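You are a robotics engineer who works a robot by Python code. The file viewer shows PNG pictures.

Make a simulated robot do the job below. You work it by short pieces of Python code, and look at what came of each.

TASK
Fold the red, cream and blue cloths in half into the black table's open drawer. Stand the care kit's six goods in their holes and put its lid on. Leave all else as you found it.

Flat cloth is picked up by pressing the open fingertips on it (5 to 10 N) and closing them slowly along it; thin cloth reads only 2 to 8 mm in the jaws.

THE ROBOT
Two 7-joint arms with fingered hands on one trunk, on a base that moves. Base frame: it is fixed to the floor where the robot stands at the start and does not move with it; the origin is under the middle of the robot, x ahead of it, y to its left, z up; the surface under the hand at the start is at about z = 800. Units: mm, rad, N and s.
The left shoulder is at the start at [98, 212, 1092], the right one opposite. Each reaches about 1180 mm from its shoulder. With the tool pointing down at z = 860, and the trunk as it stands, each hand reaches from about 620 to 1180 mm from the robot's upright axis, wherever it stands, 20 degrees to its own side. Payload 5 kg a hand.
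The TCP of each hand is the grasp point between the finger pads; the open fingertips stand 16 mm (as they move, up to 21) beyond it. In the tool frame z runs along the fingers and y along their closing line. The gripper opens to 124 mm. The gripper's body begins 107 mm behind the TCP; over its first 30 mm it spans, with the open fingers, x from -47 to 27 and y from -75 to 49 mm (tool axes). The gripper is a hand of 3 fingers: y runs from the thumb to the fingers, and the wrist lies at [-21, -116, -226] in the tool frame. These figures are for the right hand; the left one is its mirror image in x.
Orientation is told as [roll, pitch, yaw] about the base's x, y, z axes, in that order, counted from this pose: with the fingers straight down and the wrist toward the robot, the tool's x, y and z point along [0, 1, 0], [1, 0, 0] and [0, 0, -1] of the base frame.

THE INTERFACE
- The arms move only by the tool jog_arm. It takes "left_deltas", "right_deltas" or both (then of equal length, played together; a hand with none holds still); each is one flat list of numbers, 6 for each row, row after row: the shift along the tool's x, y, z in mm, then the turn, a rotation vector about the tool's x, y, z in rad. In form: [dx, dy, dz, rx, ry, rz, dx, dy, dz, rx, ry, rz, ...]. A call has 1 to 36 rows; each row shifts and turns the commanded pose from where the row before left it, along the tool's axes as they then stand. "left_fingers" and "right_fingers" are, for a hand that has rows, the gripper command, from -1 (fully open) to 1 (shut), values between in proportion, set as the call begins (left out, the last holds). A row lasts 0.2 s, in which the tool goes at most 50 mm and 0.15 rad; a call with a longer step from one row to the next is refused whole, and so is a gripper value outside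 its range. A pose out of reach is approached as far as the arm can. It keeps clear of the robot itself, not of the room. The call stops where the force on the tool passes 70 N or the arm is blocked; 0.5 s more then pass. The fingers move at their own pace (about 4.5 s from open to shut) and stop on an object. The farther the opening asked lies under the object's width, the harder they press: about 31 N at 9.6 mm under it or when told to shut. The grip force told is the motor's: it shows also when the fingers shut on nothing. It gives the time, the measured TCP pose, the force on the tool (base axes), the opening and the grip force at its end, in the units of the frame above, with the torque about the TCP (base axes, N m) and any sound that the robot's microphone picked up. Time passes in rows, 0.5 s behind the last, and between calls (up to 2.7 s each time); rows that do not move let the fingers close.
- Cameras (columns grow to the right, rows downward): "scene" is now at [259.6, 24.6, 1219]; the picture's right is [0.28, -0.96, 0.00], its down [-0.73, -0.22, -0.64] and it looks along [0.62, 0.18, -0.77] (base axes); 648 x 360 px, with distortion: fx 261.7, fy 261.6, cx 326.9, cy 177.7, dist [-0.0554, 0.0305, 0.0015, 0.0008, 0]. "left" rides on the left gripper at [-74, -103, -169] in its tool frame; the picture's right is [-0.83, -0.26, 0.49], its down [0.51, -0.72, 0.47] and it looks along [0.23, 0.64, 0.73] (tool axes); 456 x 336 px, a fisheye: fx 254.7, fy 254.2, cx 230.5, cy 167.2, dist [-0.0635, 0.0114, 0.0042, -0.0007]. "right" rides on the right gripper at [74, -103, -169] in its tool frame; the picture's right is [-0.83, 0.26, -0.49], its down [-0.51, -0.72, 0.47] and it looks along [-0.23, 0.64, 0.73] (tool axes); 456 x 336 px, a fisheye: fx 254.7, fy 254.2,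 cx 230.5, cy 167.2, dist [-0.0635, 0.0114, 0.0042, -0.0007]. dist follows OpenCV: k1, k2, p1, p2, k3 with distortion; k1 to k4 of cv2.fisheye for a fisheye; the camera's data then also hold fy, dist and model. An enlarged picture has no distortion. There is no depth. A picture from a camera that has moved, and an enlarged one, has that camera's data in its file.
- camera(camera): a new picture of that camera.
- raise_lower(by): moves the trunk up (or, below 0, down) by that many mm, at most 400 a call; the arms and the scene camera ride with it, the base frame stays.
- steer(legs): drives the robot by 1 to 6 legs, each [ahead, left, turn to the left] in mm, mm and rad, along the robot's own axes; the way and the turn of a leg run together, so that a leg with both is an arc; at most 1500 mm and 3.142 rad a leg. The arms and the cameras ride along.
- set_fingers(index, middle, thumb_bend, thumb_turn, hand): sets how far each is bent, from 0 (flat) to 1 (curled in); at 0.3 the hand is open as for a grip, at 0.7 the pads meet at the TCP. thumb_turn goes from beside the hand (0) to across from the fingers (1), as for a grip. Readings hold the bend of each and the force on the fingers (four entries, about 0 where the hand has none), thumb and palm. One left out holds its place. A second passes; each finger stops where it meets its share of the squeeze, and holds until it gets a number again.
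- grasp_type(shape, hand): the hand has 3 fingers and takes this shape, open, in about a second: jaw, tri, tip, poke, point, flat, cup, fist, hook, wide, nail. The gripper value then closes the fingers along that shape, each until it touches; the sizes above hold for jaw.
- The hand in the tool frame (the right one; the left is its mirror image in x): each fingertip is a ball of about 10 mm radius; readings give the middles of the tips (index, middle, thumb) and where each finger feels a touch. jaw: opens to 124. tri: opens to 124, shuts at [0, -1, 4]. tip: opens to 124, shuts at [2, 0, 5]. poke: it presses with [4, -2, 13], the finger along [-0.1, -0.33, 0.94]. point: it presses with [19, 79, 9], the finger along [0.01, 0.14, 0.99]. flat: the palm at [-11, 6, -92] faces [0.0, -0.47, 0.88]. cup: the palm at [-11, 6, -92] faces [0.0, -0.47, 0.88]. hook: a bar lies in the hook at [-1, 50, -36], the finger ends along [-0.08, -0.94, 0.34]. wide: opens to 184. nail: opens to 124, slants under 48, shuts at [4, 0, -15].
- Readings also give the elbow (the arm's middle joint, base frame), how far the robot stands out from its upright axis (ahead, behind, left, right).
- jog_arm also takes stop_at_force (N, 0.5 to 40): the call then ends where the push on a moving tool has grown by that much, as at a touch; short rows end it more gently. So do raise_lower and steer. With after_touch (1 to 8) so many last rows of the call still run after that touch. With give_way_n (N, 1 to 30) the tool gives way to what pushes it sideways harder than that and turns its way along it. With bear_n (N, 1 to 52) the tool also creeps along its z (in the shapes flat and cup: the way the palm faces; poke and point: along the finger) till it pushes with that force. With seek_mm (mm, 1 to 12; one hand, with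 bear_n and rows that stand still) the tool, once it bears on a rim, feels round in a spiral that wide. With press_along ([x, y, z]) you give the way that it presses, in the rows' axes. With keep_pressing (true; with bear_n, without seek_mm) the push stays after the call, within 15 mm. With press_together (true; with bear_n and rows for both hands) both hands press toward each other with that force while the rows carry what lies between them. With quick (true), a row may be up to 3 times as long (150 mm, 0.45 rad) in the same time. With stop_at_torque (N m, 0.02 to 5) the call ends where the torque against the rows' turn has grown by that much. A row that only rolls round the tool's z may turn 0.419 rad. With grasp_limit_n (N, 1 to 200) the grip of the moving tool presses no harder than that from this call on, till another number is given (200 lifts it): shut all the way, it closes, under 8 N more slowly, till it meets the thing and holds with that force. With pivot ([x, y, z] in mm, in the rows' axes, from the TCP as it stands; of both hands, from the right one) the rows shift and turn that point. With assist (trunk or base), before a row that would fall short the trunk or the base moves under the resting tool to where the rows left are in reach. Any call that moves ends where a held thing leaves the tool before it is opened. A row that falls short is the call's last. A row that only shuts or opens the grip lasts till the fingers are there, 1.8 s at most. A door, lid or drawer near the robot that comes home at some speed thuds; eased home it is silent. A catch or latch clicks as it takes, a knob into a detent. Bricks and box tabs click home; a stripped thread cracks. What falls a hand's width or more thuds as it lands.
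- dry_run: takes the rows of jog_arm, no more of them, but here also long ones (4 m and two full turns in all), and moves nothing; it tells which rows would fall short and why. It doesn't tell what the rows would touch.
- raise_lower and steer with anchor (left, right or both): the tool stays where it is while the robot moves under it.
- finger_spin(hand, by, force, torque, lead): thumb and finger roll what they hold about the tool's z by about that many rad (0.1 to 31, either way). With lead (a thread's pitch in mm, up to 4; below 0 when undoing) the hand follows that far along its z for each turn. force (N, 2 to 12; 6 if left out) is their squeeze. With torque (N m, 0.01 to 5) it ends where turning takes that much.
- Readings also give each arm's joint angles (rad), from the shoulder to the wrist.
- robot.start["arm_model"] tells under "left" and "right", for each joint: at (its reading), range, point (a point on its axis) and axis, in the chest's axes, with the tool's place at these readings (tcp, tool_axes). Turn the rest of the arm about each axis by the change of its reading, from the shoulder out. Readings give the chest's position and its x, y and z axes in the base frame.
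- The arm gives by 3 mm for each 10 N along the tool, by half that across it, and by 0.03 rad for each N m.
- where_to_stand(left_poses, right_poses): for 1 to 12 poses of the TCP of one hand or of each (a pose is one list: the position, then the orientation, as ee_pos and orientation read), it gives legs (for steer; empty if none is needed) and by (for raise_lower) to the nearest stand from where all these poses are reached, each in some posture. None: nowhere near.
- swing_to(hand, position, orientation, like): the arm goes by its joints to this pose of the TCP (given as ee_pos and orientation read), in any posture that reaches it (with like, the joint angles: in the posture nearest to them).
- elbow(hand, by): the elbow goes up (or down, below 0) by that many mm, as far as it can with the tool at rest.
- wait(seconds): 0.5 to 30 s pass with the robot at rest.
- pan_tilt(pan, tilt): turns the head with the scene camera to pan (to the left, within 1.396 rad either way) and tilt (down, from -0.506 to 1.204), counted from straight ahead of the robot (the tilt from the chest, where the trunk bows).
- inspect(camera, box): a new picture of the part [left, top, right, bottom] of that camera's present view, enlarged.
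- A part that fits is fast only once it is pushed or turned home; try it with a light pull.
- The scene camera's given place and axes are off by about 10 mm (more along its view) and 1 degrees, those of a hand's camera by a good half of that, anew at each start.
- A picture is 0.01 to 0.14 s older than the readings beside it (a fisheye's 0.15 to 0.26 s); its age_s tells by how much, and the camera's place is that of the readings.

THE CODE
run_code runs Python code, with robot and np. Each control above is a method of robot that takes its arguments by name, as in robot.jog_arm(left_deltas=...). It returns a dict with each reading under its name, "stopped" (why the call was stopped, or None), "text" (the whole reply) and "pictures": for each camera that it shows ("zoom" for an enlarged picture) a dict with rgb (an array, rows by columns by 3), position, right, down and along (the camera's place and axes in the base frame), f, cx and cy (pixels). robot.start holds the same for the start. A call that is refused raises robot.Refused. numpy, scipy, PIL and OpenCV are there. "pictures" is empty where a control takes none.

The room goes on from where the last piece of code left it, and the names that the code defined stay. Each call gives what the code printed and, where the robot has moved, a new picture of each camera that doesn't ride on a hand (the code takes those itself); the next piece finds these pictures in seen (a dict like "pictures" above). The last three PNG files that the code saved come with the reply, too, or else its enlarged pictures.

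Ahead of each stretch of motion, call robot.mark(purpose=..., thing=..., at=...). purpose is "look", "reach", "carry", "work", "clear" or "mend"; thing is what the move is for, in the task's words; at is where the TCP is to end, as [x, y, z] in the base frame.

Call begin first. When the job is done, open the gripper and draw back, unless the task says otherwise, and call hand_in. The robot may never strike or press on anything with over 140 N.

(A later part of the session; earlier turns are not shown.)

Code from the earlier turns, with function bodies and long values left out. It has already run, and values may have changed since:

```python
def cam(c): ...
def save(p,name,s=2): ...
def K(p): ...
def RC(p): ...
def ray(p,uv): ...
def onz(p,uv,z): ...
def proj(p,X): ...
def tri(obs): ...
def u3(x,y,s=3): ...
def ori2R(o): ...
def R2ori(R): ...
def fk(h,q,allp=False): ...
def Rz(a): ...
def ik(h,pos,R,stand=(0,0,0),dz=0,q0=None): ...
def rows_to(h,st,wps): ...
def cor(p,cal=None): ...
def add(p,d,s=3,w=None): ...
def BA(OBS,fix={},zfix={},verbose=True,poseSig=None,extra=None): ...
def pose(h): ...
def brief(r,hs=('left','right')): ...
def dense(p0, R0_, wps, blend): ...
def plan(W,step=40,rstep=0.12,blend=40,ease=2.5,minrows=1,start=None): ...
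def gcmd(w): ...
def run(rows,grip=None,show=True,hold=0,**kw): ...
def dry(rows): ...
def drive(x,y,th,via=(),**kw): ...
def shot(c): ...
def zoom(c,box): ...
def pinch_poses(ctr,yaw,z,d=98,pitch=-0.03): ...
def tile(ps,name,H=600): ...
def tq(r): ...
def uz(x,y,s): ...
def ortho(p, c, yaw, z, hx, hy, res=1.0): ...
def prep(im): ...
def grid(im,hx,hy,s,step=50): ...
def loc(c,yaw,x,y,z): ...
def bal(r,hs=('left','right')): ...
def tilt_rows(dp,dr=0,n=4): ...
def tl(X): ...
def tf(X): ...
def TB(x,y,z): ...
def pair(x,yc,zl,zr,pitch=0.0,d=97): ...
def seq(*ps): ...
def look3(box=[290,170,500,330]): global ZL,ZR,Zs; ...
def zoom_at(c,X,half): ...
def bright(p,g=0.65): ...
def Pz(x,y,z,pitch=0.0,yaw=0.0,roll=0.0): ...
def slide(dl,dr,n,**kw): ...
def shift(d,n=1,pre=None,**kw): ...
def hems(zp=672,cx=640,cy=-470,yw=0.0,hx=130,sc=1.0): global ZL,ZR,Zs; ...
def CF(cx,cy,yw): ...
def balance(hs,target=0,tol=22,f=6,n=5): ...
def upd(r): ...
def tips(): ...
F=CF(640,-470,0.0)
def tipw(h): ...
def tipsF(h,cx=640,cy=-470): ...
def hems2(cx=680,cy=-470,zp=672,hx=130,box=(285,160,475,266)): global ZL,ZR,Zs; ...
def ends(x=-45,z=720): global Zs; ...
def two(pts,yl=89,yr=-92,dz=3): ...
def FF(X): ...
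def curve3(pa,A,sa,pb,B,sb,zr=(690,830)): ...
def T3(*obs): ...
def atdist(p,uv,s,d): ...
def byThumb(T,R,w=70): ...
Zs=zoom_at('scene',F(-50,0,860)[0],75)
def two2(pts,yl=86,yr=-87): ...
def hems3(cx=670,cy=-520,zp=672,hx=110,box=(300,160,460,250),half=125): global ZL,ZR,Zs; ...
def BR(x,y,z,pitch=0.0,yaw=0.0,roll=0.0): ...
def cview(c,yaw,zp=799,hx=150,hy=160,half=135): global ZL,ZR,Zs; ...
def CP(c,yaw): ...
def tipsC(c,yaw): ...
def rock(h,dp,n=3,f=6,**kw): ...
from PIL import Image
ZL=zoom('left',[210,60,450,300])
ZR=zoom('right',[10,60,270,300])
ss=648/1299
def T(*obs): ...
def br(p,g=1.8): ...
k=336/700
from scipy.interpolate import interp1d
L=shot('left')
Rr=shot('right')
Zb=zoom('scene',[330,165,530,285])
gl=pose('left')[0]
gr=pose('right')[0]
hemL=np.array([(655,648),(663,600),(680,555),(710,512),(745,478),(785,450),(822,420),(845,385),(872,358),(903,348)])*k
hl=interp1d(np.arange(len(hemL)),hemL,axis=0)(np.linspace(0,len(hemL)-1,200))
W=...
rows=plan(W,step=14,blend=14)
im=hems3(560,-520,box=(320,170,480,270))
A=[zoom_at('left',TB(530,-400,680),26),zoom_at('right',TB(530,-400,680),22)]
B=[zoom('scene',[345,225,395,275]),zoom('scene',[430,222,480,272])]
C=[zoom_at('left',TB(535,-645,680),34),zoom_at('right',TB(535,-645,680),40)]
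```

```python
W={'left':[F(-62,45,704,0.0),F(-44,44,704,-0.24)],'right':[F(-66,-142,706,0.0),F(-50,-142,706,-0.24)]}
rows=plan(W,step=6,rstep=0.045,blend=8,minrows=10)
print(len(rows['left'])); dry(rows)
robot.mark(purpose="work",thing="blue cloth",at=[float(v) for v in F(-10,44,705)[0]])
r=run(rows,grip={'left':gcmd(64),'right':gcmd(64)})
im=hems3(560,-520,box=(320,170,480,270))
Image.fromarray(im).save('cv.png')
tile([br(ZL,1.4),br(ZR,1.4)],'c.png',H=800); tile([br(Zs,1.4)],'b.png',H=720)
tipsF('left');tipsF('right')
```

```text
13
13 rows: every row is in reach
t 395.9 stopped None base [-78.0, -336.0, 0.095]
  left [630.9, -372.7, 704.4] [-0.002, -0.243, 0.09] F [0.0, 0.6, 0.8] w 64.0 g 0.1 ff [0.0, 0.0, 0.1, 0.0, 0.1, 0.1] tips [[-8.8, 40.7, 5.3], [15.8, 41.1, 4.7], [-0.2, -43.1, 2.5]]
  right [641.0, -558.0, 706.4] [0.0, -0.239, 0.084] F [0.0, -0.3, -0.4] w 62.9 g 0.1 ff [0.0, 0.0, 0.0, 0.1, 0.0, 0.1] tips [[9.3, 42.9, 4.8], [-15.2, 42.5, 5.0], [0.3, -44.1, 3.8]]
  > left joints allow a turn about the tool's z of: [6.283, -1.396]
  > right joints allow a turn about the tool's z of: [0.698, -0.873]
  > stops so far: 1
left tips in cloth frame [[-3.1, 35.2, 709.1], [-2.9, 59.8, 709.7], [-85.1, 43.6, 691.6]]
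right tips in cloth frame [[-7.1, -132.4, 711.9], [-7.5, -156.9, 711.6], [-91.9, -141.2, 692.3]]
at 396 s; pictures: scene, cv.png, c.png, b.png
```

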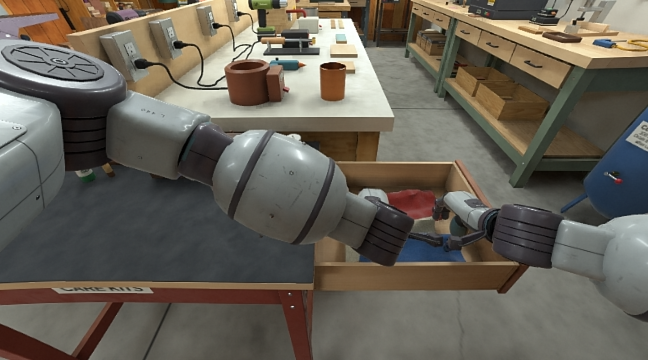

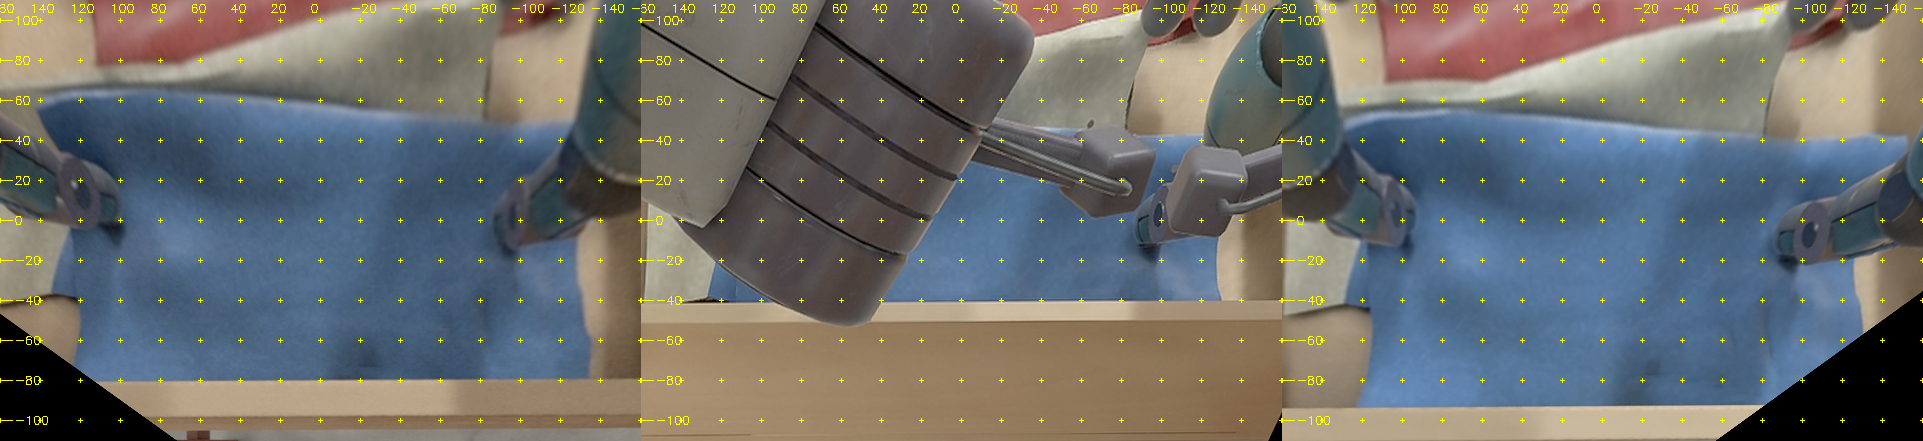

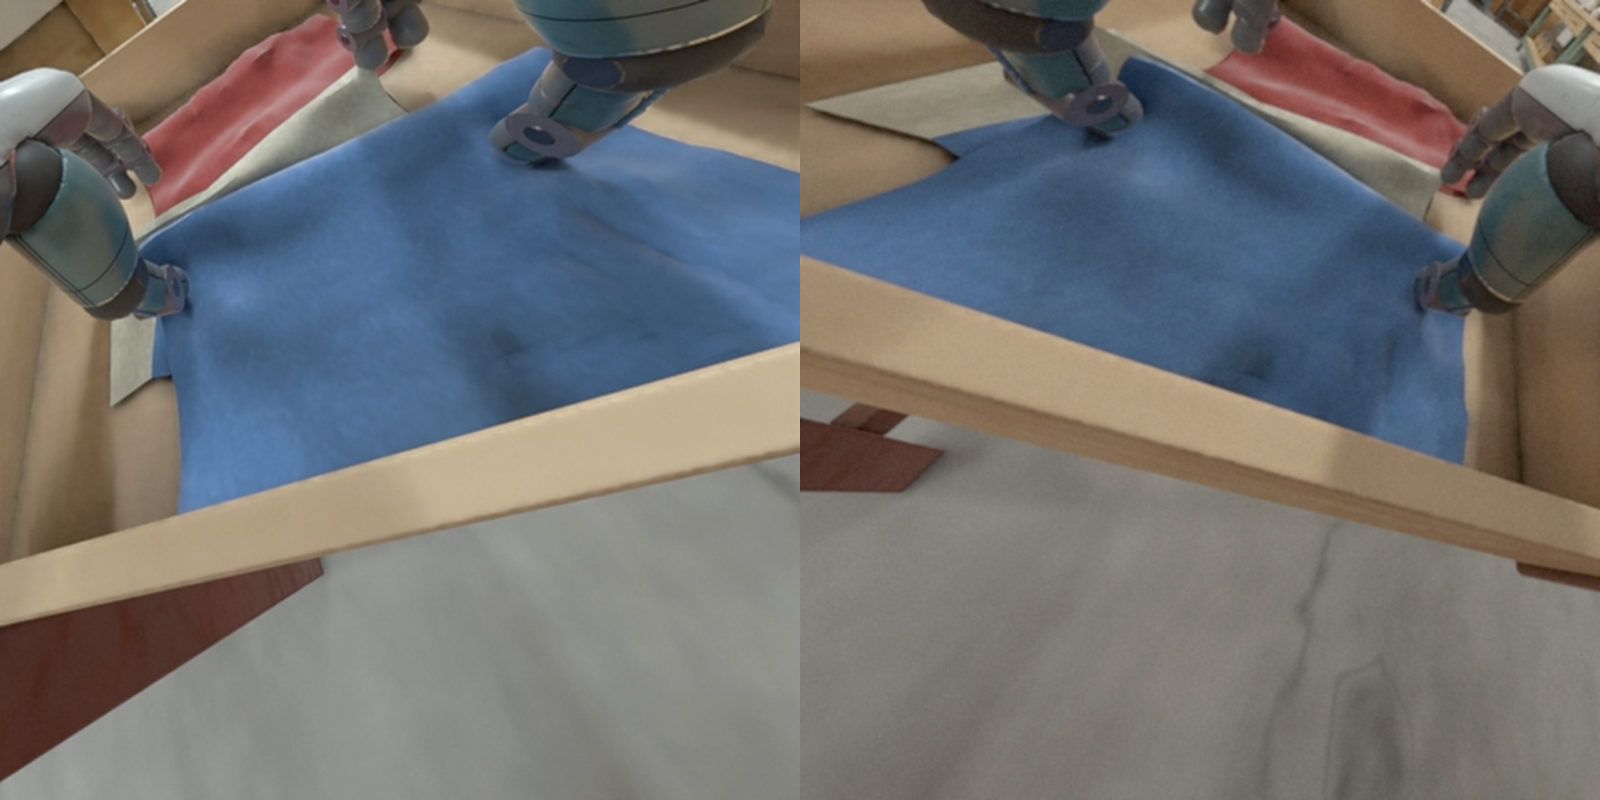

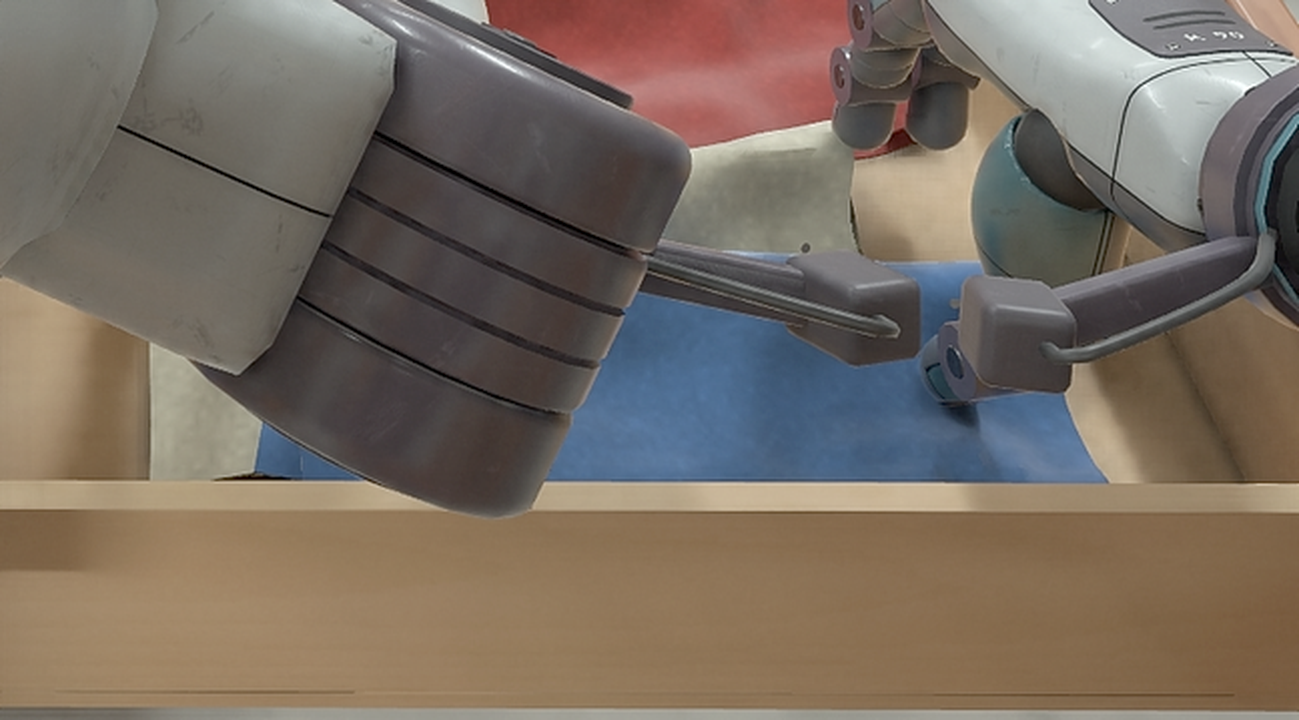

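```python
im0=im.copy()
W={'left':[F(-41,44,702.5,-0.24),F(-22,44,702.5,-0.24)],'right':[F(-47,-142,703,-0.24),F(-33,-142,703,-0.24)]}
rows=plan(W,step=3,blend=2,minrows=8,ease=1)
print(len(rows['left']))
r=run(rows)
im=hems3(560,-520,box=(320,170,480,270))
Image.fromarray(np.vstack([im0,im])).save('cv.png')
tile([br(ZL,1.4),br(ZR,1.4)],'c.png',H=800)
tipsF('left');tipsF('right')
```

```text
9
t 398.1 stopped None base [-78.0, -336.0, 0.095]
  left [653.0, -370.3, 702.5] [-0.002, -0.241, 0.09] F [-0.5, 0.0, 0.7] w 64.0 g 0.0 ff [0.0, 0.0, 0.0, 0.0, 0.0, 0.1] tips [[-8.8, 40.7, 5.3], [15.8, 41.1, 4.7], [-0.2, -43.1, 2.5]]
  right [657.6, -557.5, 702.7] [0.0, -0.243, 0.091] F [-0.1, -0.2, -0.2] w 64.0 g 0.1 ff [0.1, 0.0, 0.0, 0.1, 0.0, 0.1] tips [[9.3, 42.9, 4.8], [-15.2, 42.5, 5.0], [0.0, -42.9, 3.1]]
  > left joints allow a turn about the tool's z of: [1.571, -1.396]
  > right joints allow a turn about the tool's z of: [0.698, -0.698]
  > stops so far: 1
left tips in cloth frame [[19.2, 35.7, 707.1], [19.3, 60.3, 707.7], [-62.9, 44.0, 689.8]]
right tips in cloth frame [[9.4, -133.1, 708.4], [9.2, -157.6, 708.1], [-74.2, -142.7, 689.4]]
at 398 s; pictures: scene, cv.png, c.png
```

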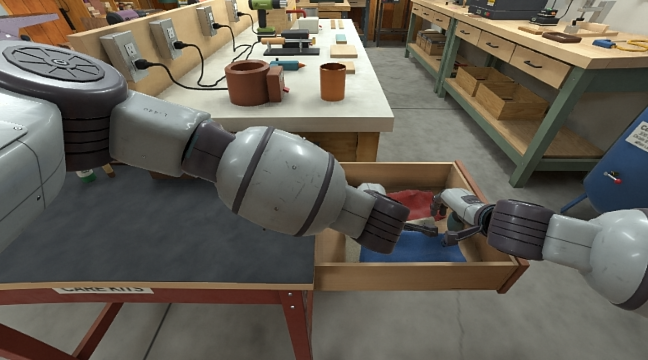

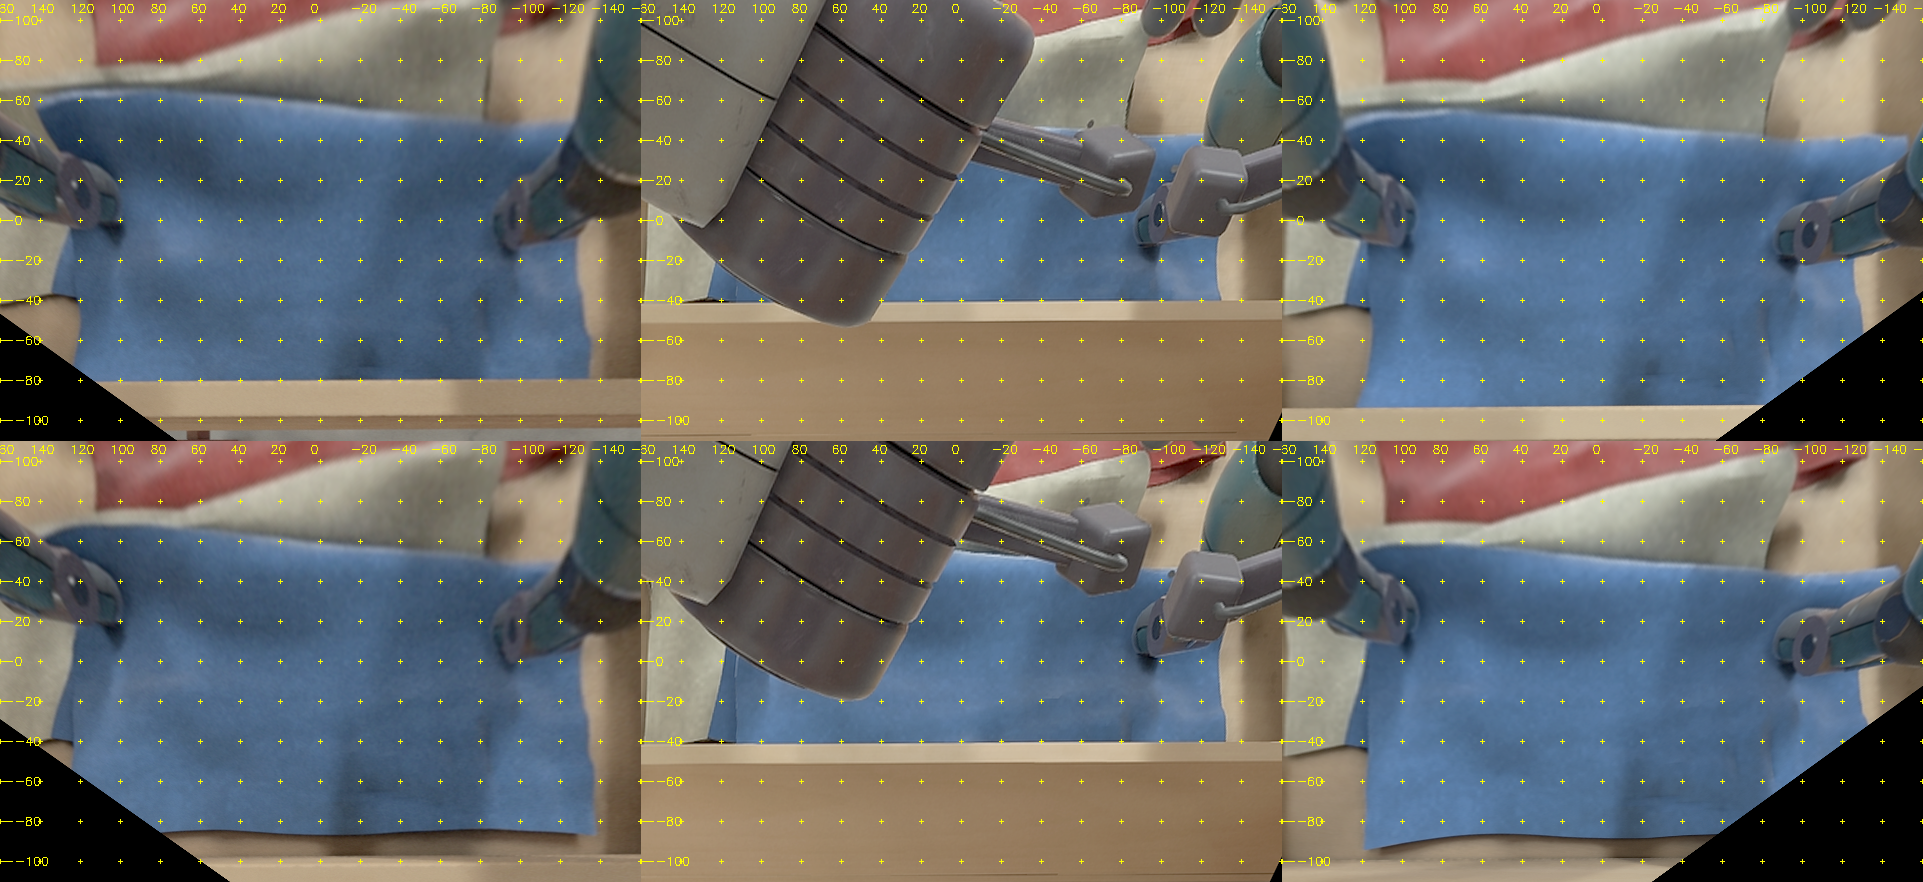

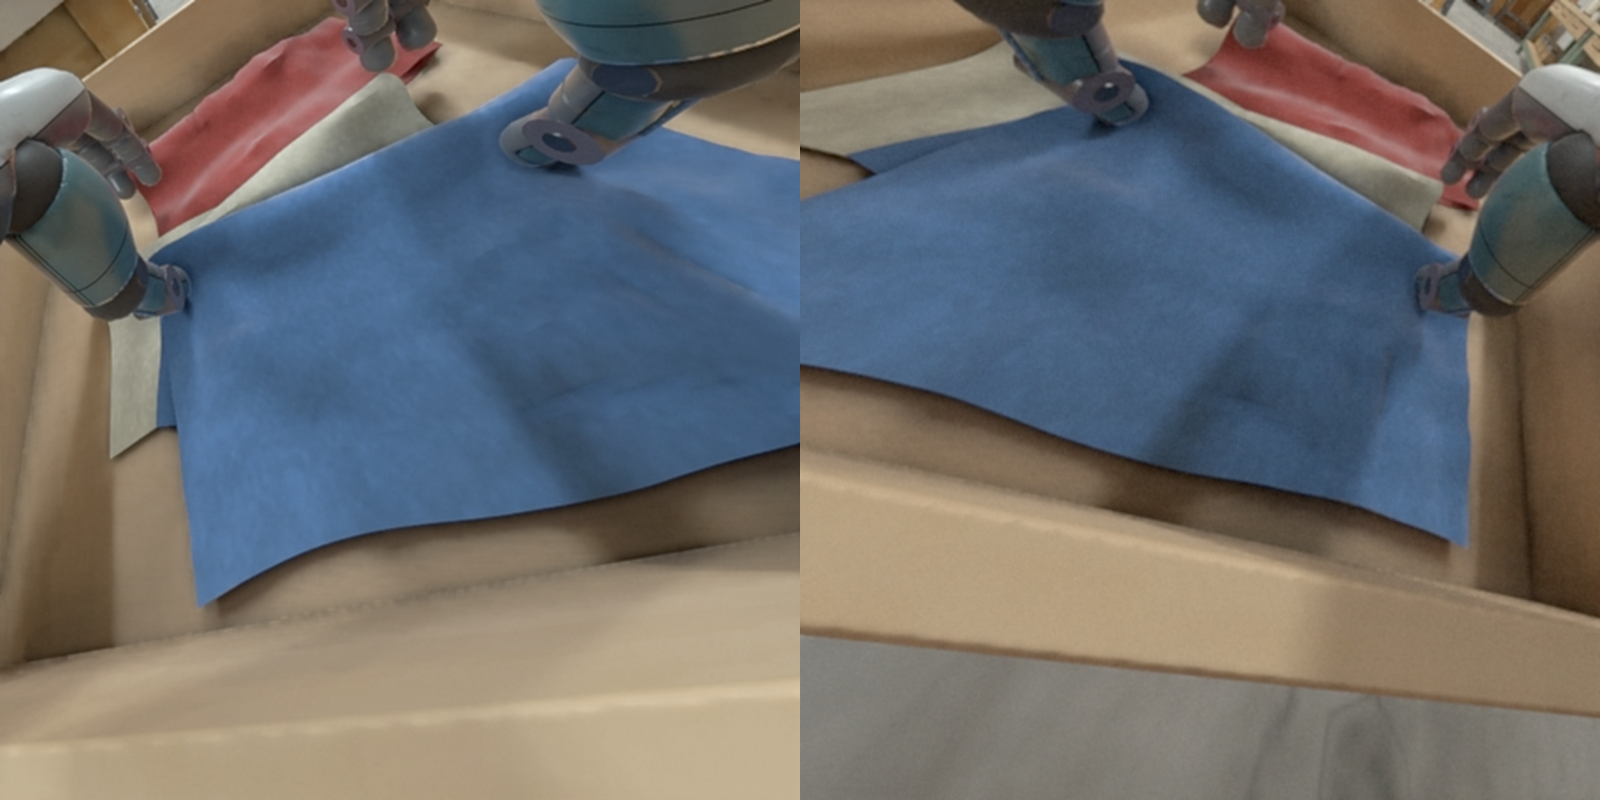

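```python
im0=im.copy()
W={'left':[F(3,44,702.5,-0.24)],'right':[F(-13,-142,702,-0.24)]}
rows=plan(W,step=3.2,blend=2,minrows=8,ease=1)
print(len(rows['left']))
r=run(rows)
im=hems3(560,-520,box=(320,170,480,270))
Image.fromarray(np.vstack([im0,im])).save('cv.png')
tile([br(ZL,1.4),br(ZR,1.4)],'c.png',H=800)
tipsF('left');tipsF('right')
```

```text
9
t 400.3 stopped None base [-78.0, -336.0, 0.095]
  left [677.1, -368.4, 703.0] [-0.002, -0.241, 0.082] F [-0.4, 0.1, 0.9] w 64.0 g 0.0 ff [0.0, 0.0, 0.0, 0.0, 0.0, 0.0] tips [[-8.8, 40.7, 5.3], [15.8, 41.1, 4.7], [0.5, -43.9, 2.8]]
  right [678.1, -554.4, 702.6] [0.0, -0.243, 0.091] F [-0.2, -0.2, -0.4] w 64.4 g 0.1 ff [0.0, 0.0, 0.1, 0.0, 0.0, 0.0] tips [[9.3, 42.9, 4.8], [-15.2, 42.5, 5.0], [0.0, -42.9, 3.1]]
  > left joints allow a turn about the tool's z of: [6.283, -1.571]
  > right joints allow a turn about the tool's z of: [0.698, -0.698]
  > stops so far: 1
left tips in cloth frame [[43.3, 35.1, 707.6], [43.6, 59.7, 708.2], [-39.4, 44.9, 689.8]]
right tips in cloth frame [[30.1, -131.8, 708.3], [29.9, -156.3, 708.0], [-53.5, -141.4, 689.3]]
at 400 s; pictures: scene, cv.png, c.png
```

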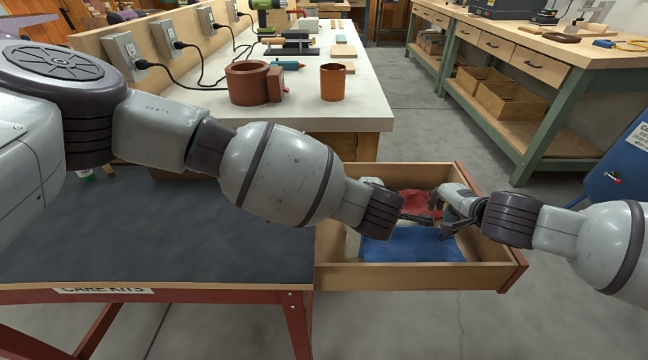

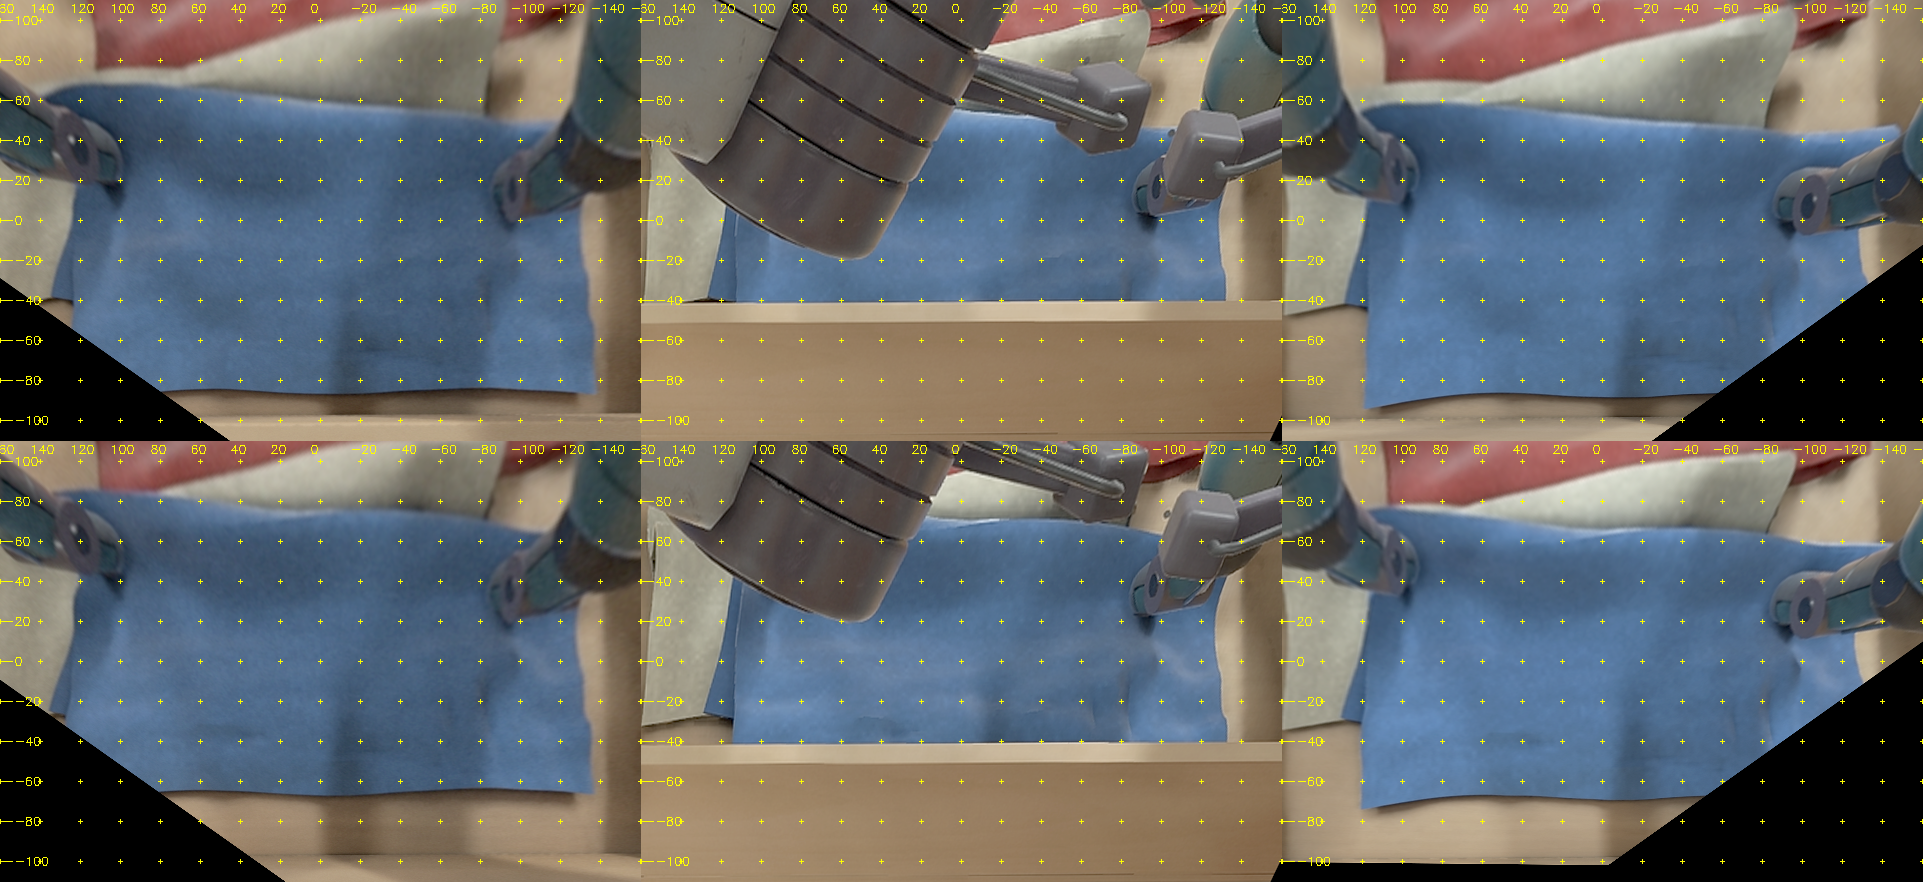

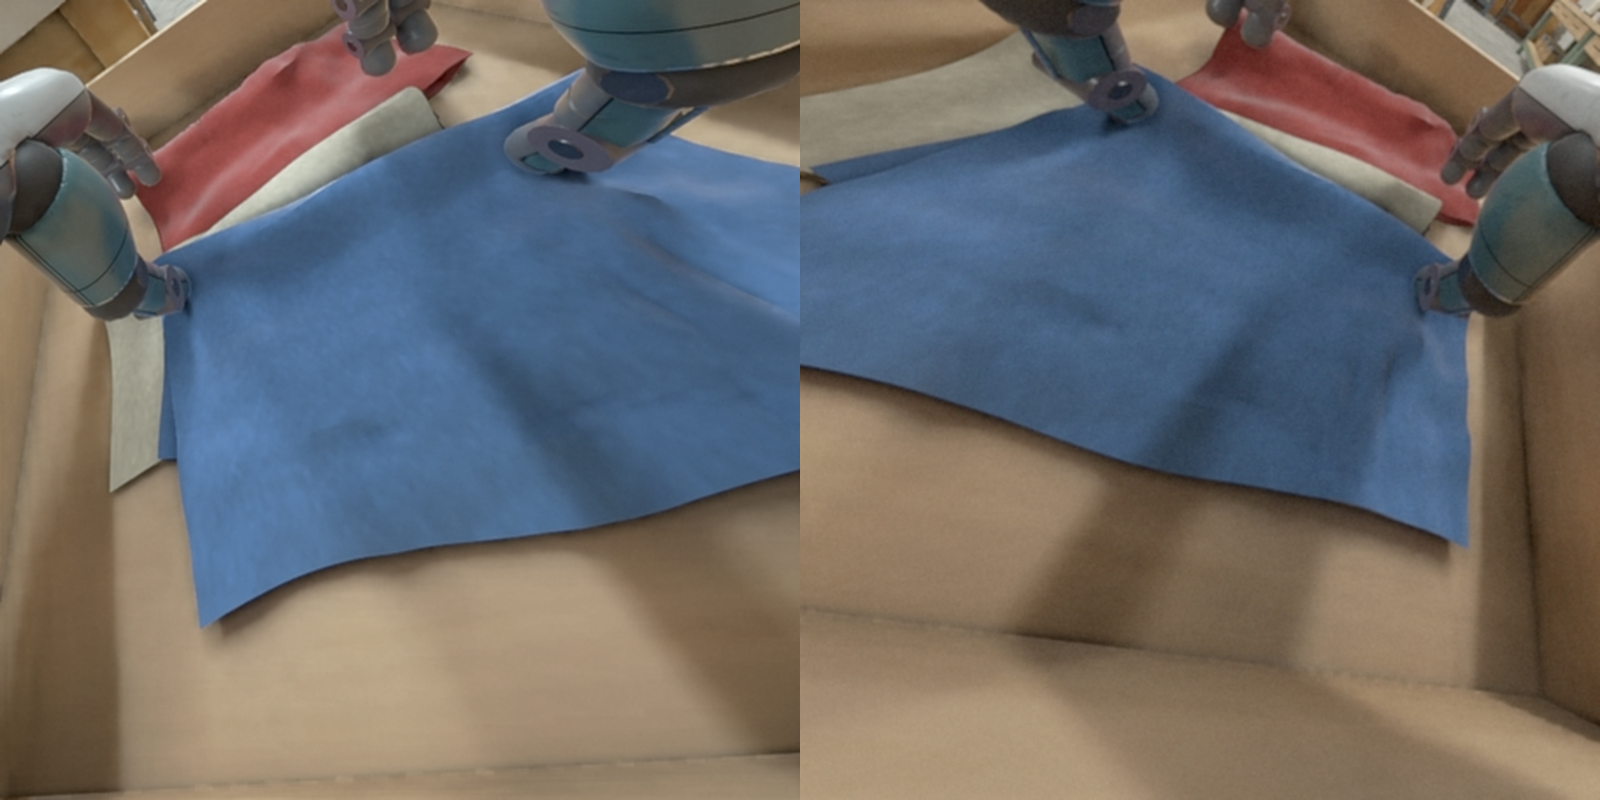

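```python
im0=im.copy()
W={'left':[F(-2,43,720,-0.24),F(-52,40,716,-0.24),F(-60,40,700.5,-0.24)]}
rows=plan(W,step=10,blend=10,minrows=8)
print(len(rows['left']))
robot.mark(purpose="work",thing="blue cloth",at=[float(v) for v in F(-15,40,700)[0]])
r=run(rows,hold=3)
im=hems3(560,-520,box=(320,170,480,270))
Image.fromarray(np.vstack([im0,im])).save('cv.png')
tile([br(ZL,1.4),br(ZR,1.4)],'c.png',H=800)
tipsF('left');tipsF('right')
```

```text
11
t 403.2 stopped None base [-78.0, -336.0, 0.095]
  left [614.8, -378.8, 700.8] [0.007, -0.241, 0.087] F [-0.1, 0.3, 1.2] w 64.0 g 0.0 ff [0.0, 0.0, 0.1, 0.0, 0.0, 0.0] tips [[-8.8, 40.7, 5.3], [15.8, 41.1, 4.7], [0.2, -42.5, 2.9]]
  > left joints allow a turn about the tool's z of: [4.712, -0.698]
  > stops so far: 1
left tips in cloth frame [[-19.6, 30.4, 705.3], [-19.4, 55.0, 706.2], [-101.0, 39.4, 687.8]]
right tips in cloth frame [[29.9, -131.8, 708.0], [29.7, -156.3, 707.7], [-53.7, -141.5, 689.0]]
at 403 s; pictures: scene, cv.png, c.png
```

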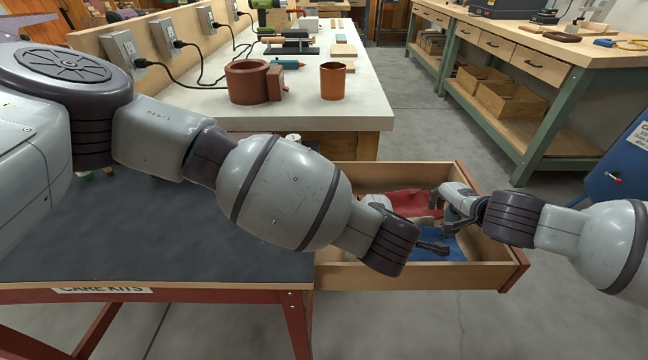

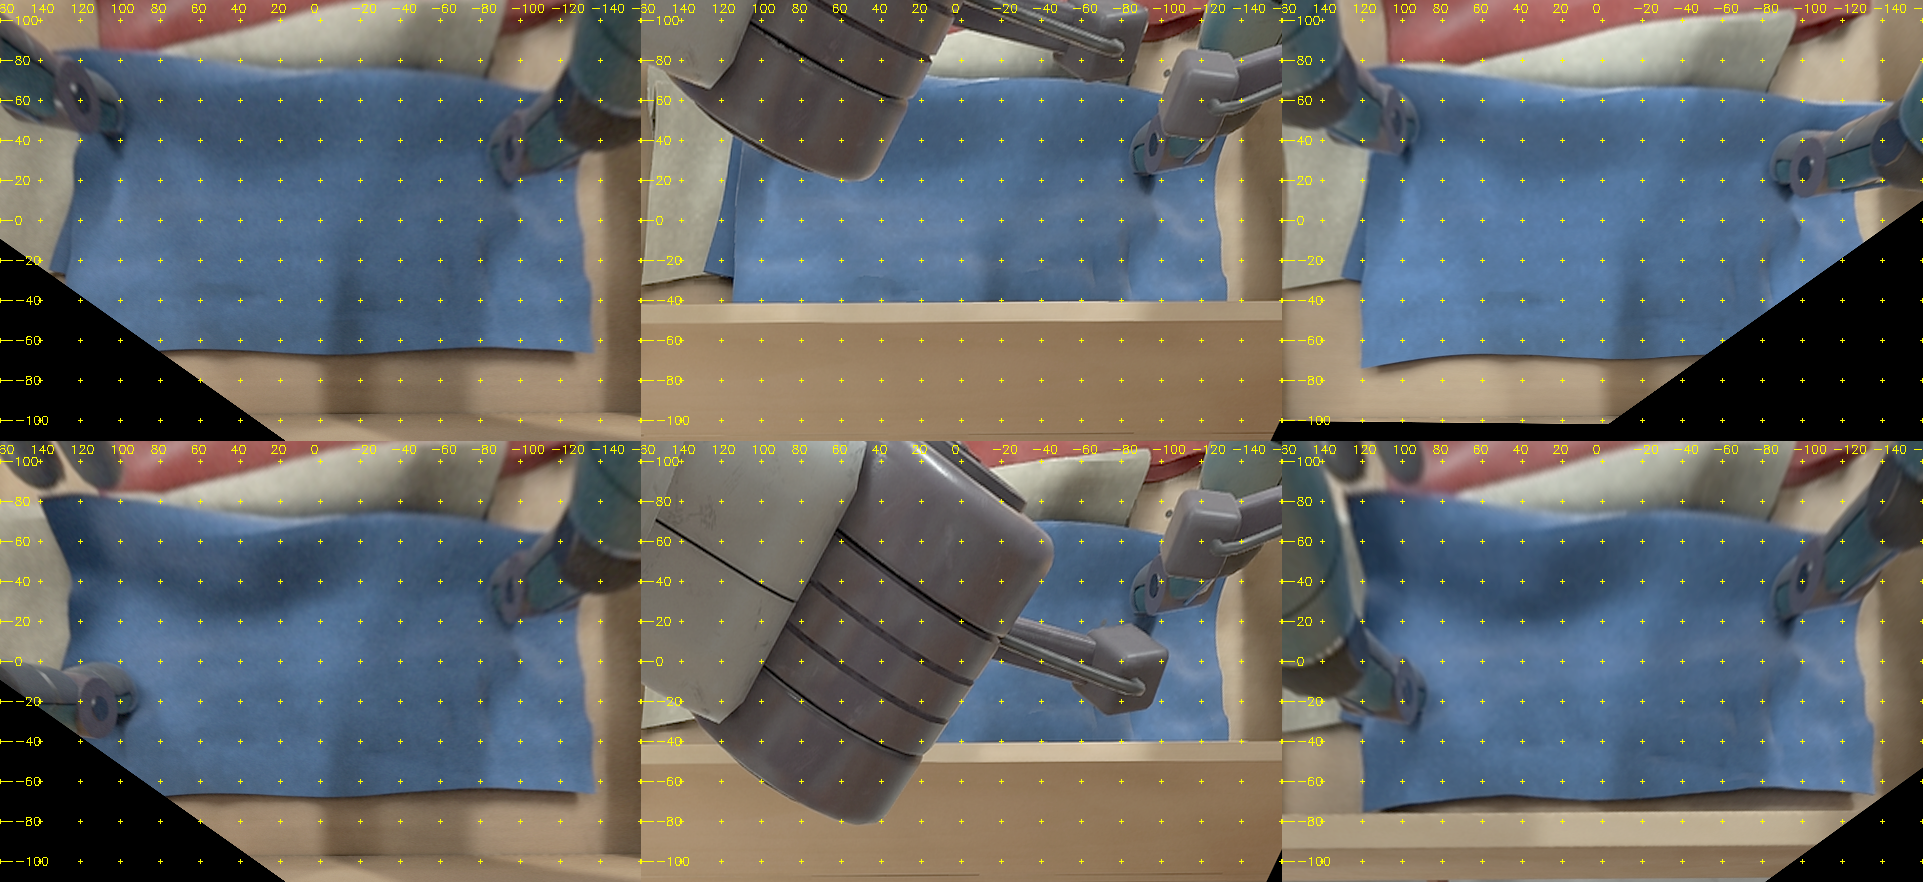

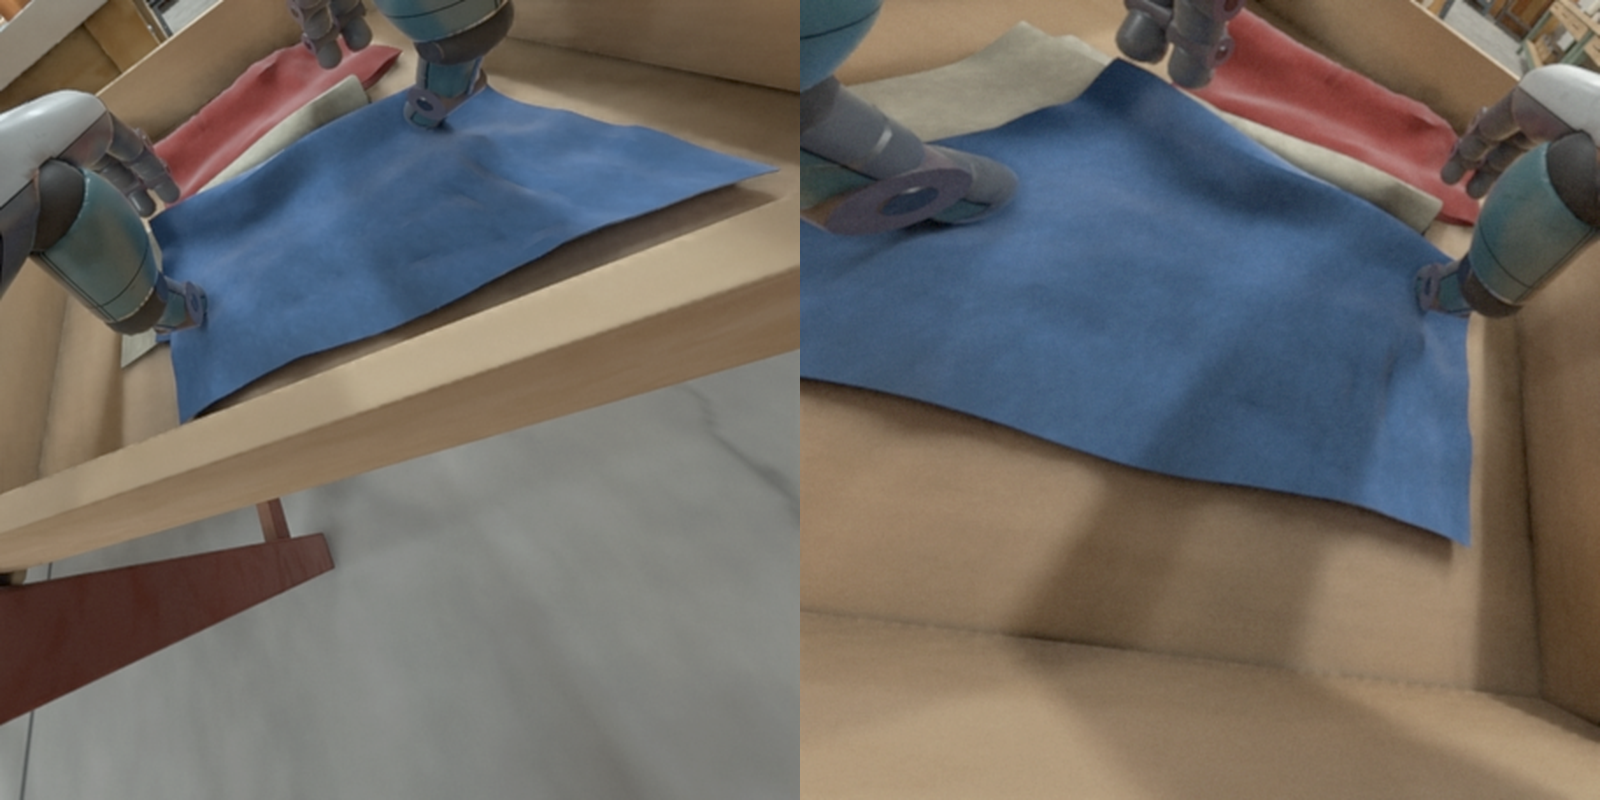

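```python
im0=im.copy()
W={'left':[F(-42,40,700.8,-0.24)]}
rows=plan(W,step=3.2,blend=2,minrows=6,ease=1)
r=run(rows)
im=hems3(560,-520,box=(320,170,480,270))
Image.fromarray(np.vstack([im0,im])).save('cv.png')
tile([br(ZL,1.4),br(ZR,1.4)],'c.png',H=800)
tipsF('left')
```

```text
t 404.9 stopped None base [-78.0, -335.9, 0.095]
  left [633.8, -375.9, 700.8] [-0.002, -0.239, 0.091] F [-0.3, 0.2, 0.7] w 64.0 g 0.1 ff [0.1, 0.1, 0.1, 0.1, 0.0, 0.0] tips [[-8.8, 40.7, 5.3], [15.8, 41.1, 4.7], [0.2, -42.5, 2.9]]
  > left joints allow a turn about the tool's z of: [4.887, -0.698]
  > stops so far: 1
left tips in cloth frame [[-0.4, 31.8, 705.3], [-0.3, 56.4, 705.9], [-81.9, 40.5, 687.9]]
at 405 s; pictures: scene, cv.png, c.png
```

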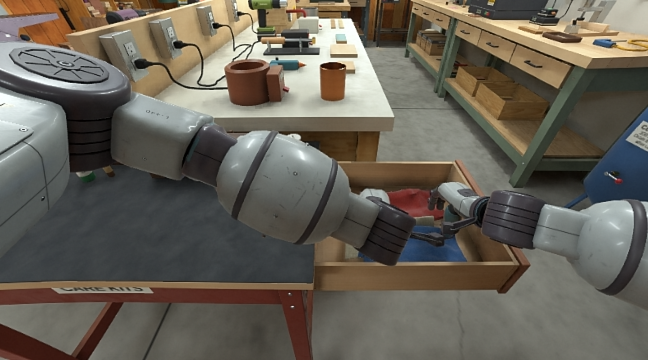

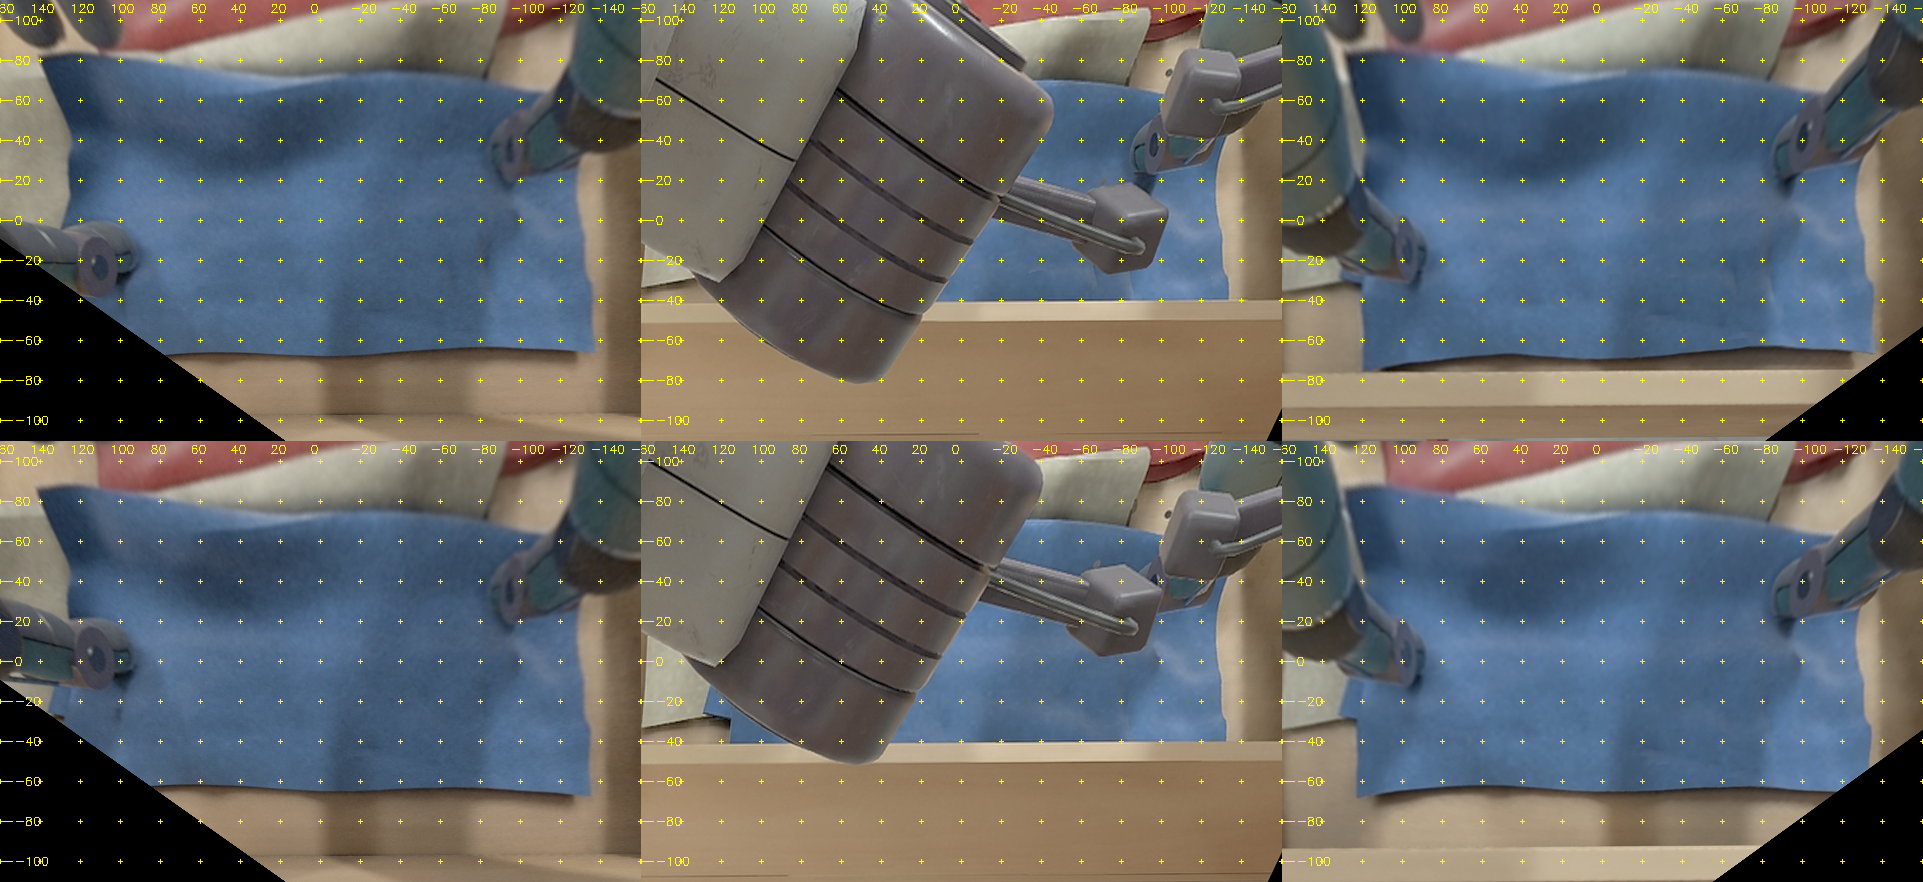

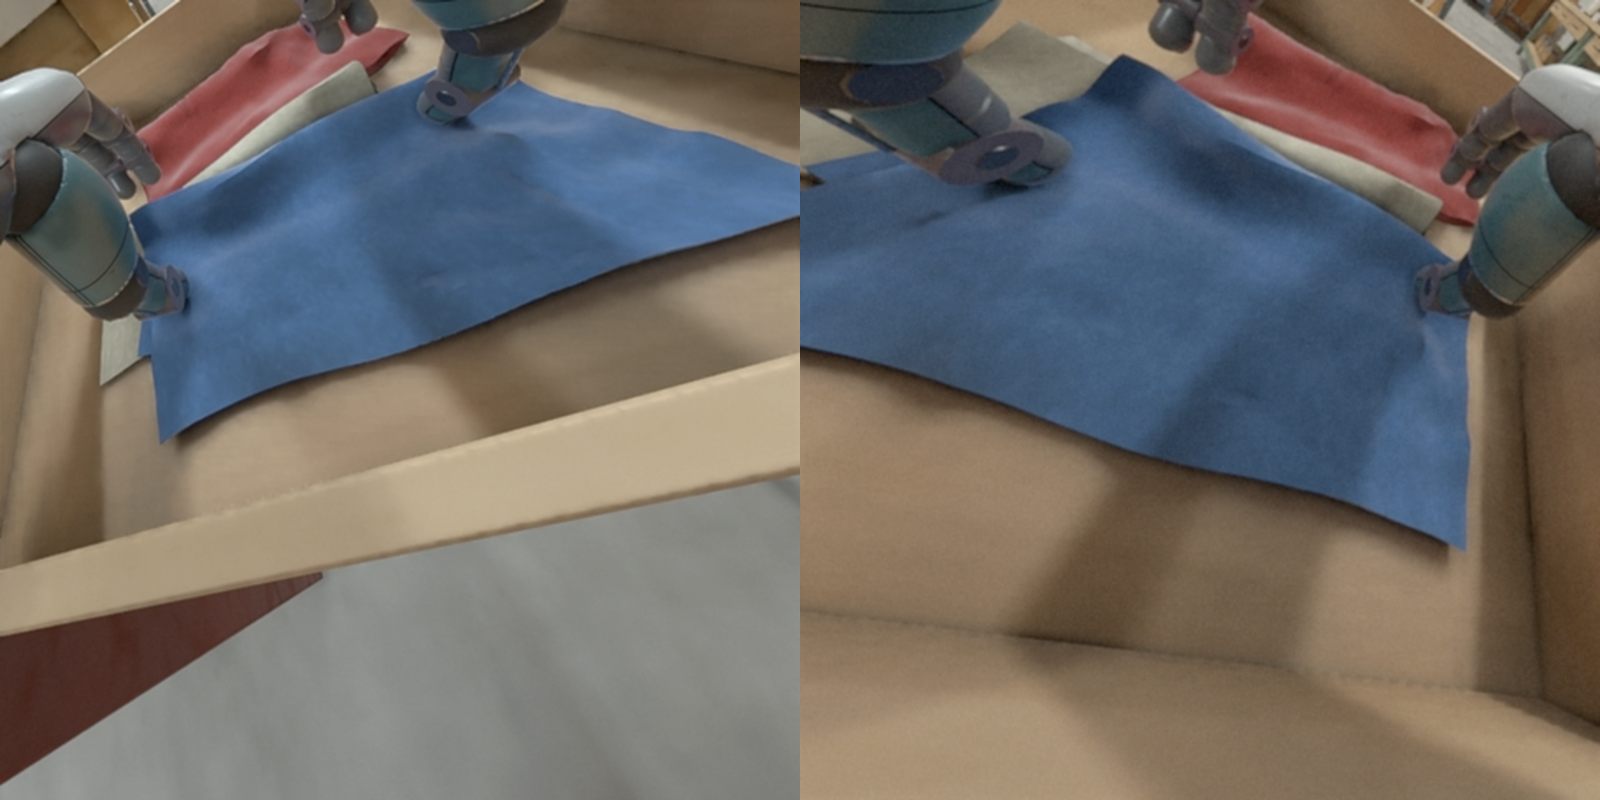

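```python
im0=im.copy()
W={'left':[F(-40,40,699,-0.24),F(-20,40,699.2,-0.24)]}
rows=plan(W,step=3.2,blend=1,minrows=7,ease=1)
r=run(rows)
im=hems3(560,-520,box=(320,170,480,270))
Image.fromarray(np.vstack([im0,im])).save('cv.png')
tile([br(ZL,1.4),br(ZR,1.4)],'c.png',H=800)
tipsF('left')
```

```text
t 406.8 stopped None base [-78.0, -336.0, 0.095]
  left [655.1, -375.1, 698.8] [-0.002, -0.239, 0.082] F [-0.4, 0.6, 0.8] w 64.0 g 0.1 ff [0.0, 0.0, 0.0, 0.1, 0.0, 0.1] tips [[-8.8, 40.7, 5.3], [15.8, 41.1, 4.7], [0.2, -42.5, 2.9]]
  > left joints allow a turn about the tool's z of: [1.571, -0.698]
  > stops so far: 1
left tips in cloth frame [[20.8, 30.4, 703.3], [21.2, 55.0, 703.9], [-60.6, 39.8, 685.9]]
at 407 s; pictures: scene, cv.png, c.png
```

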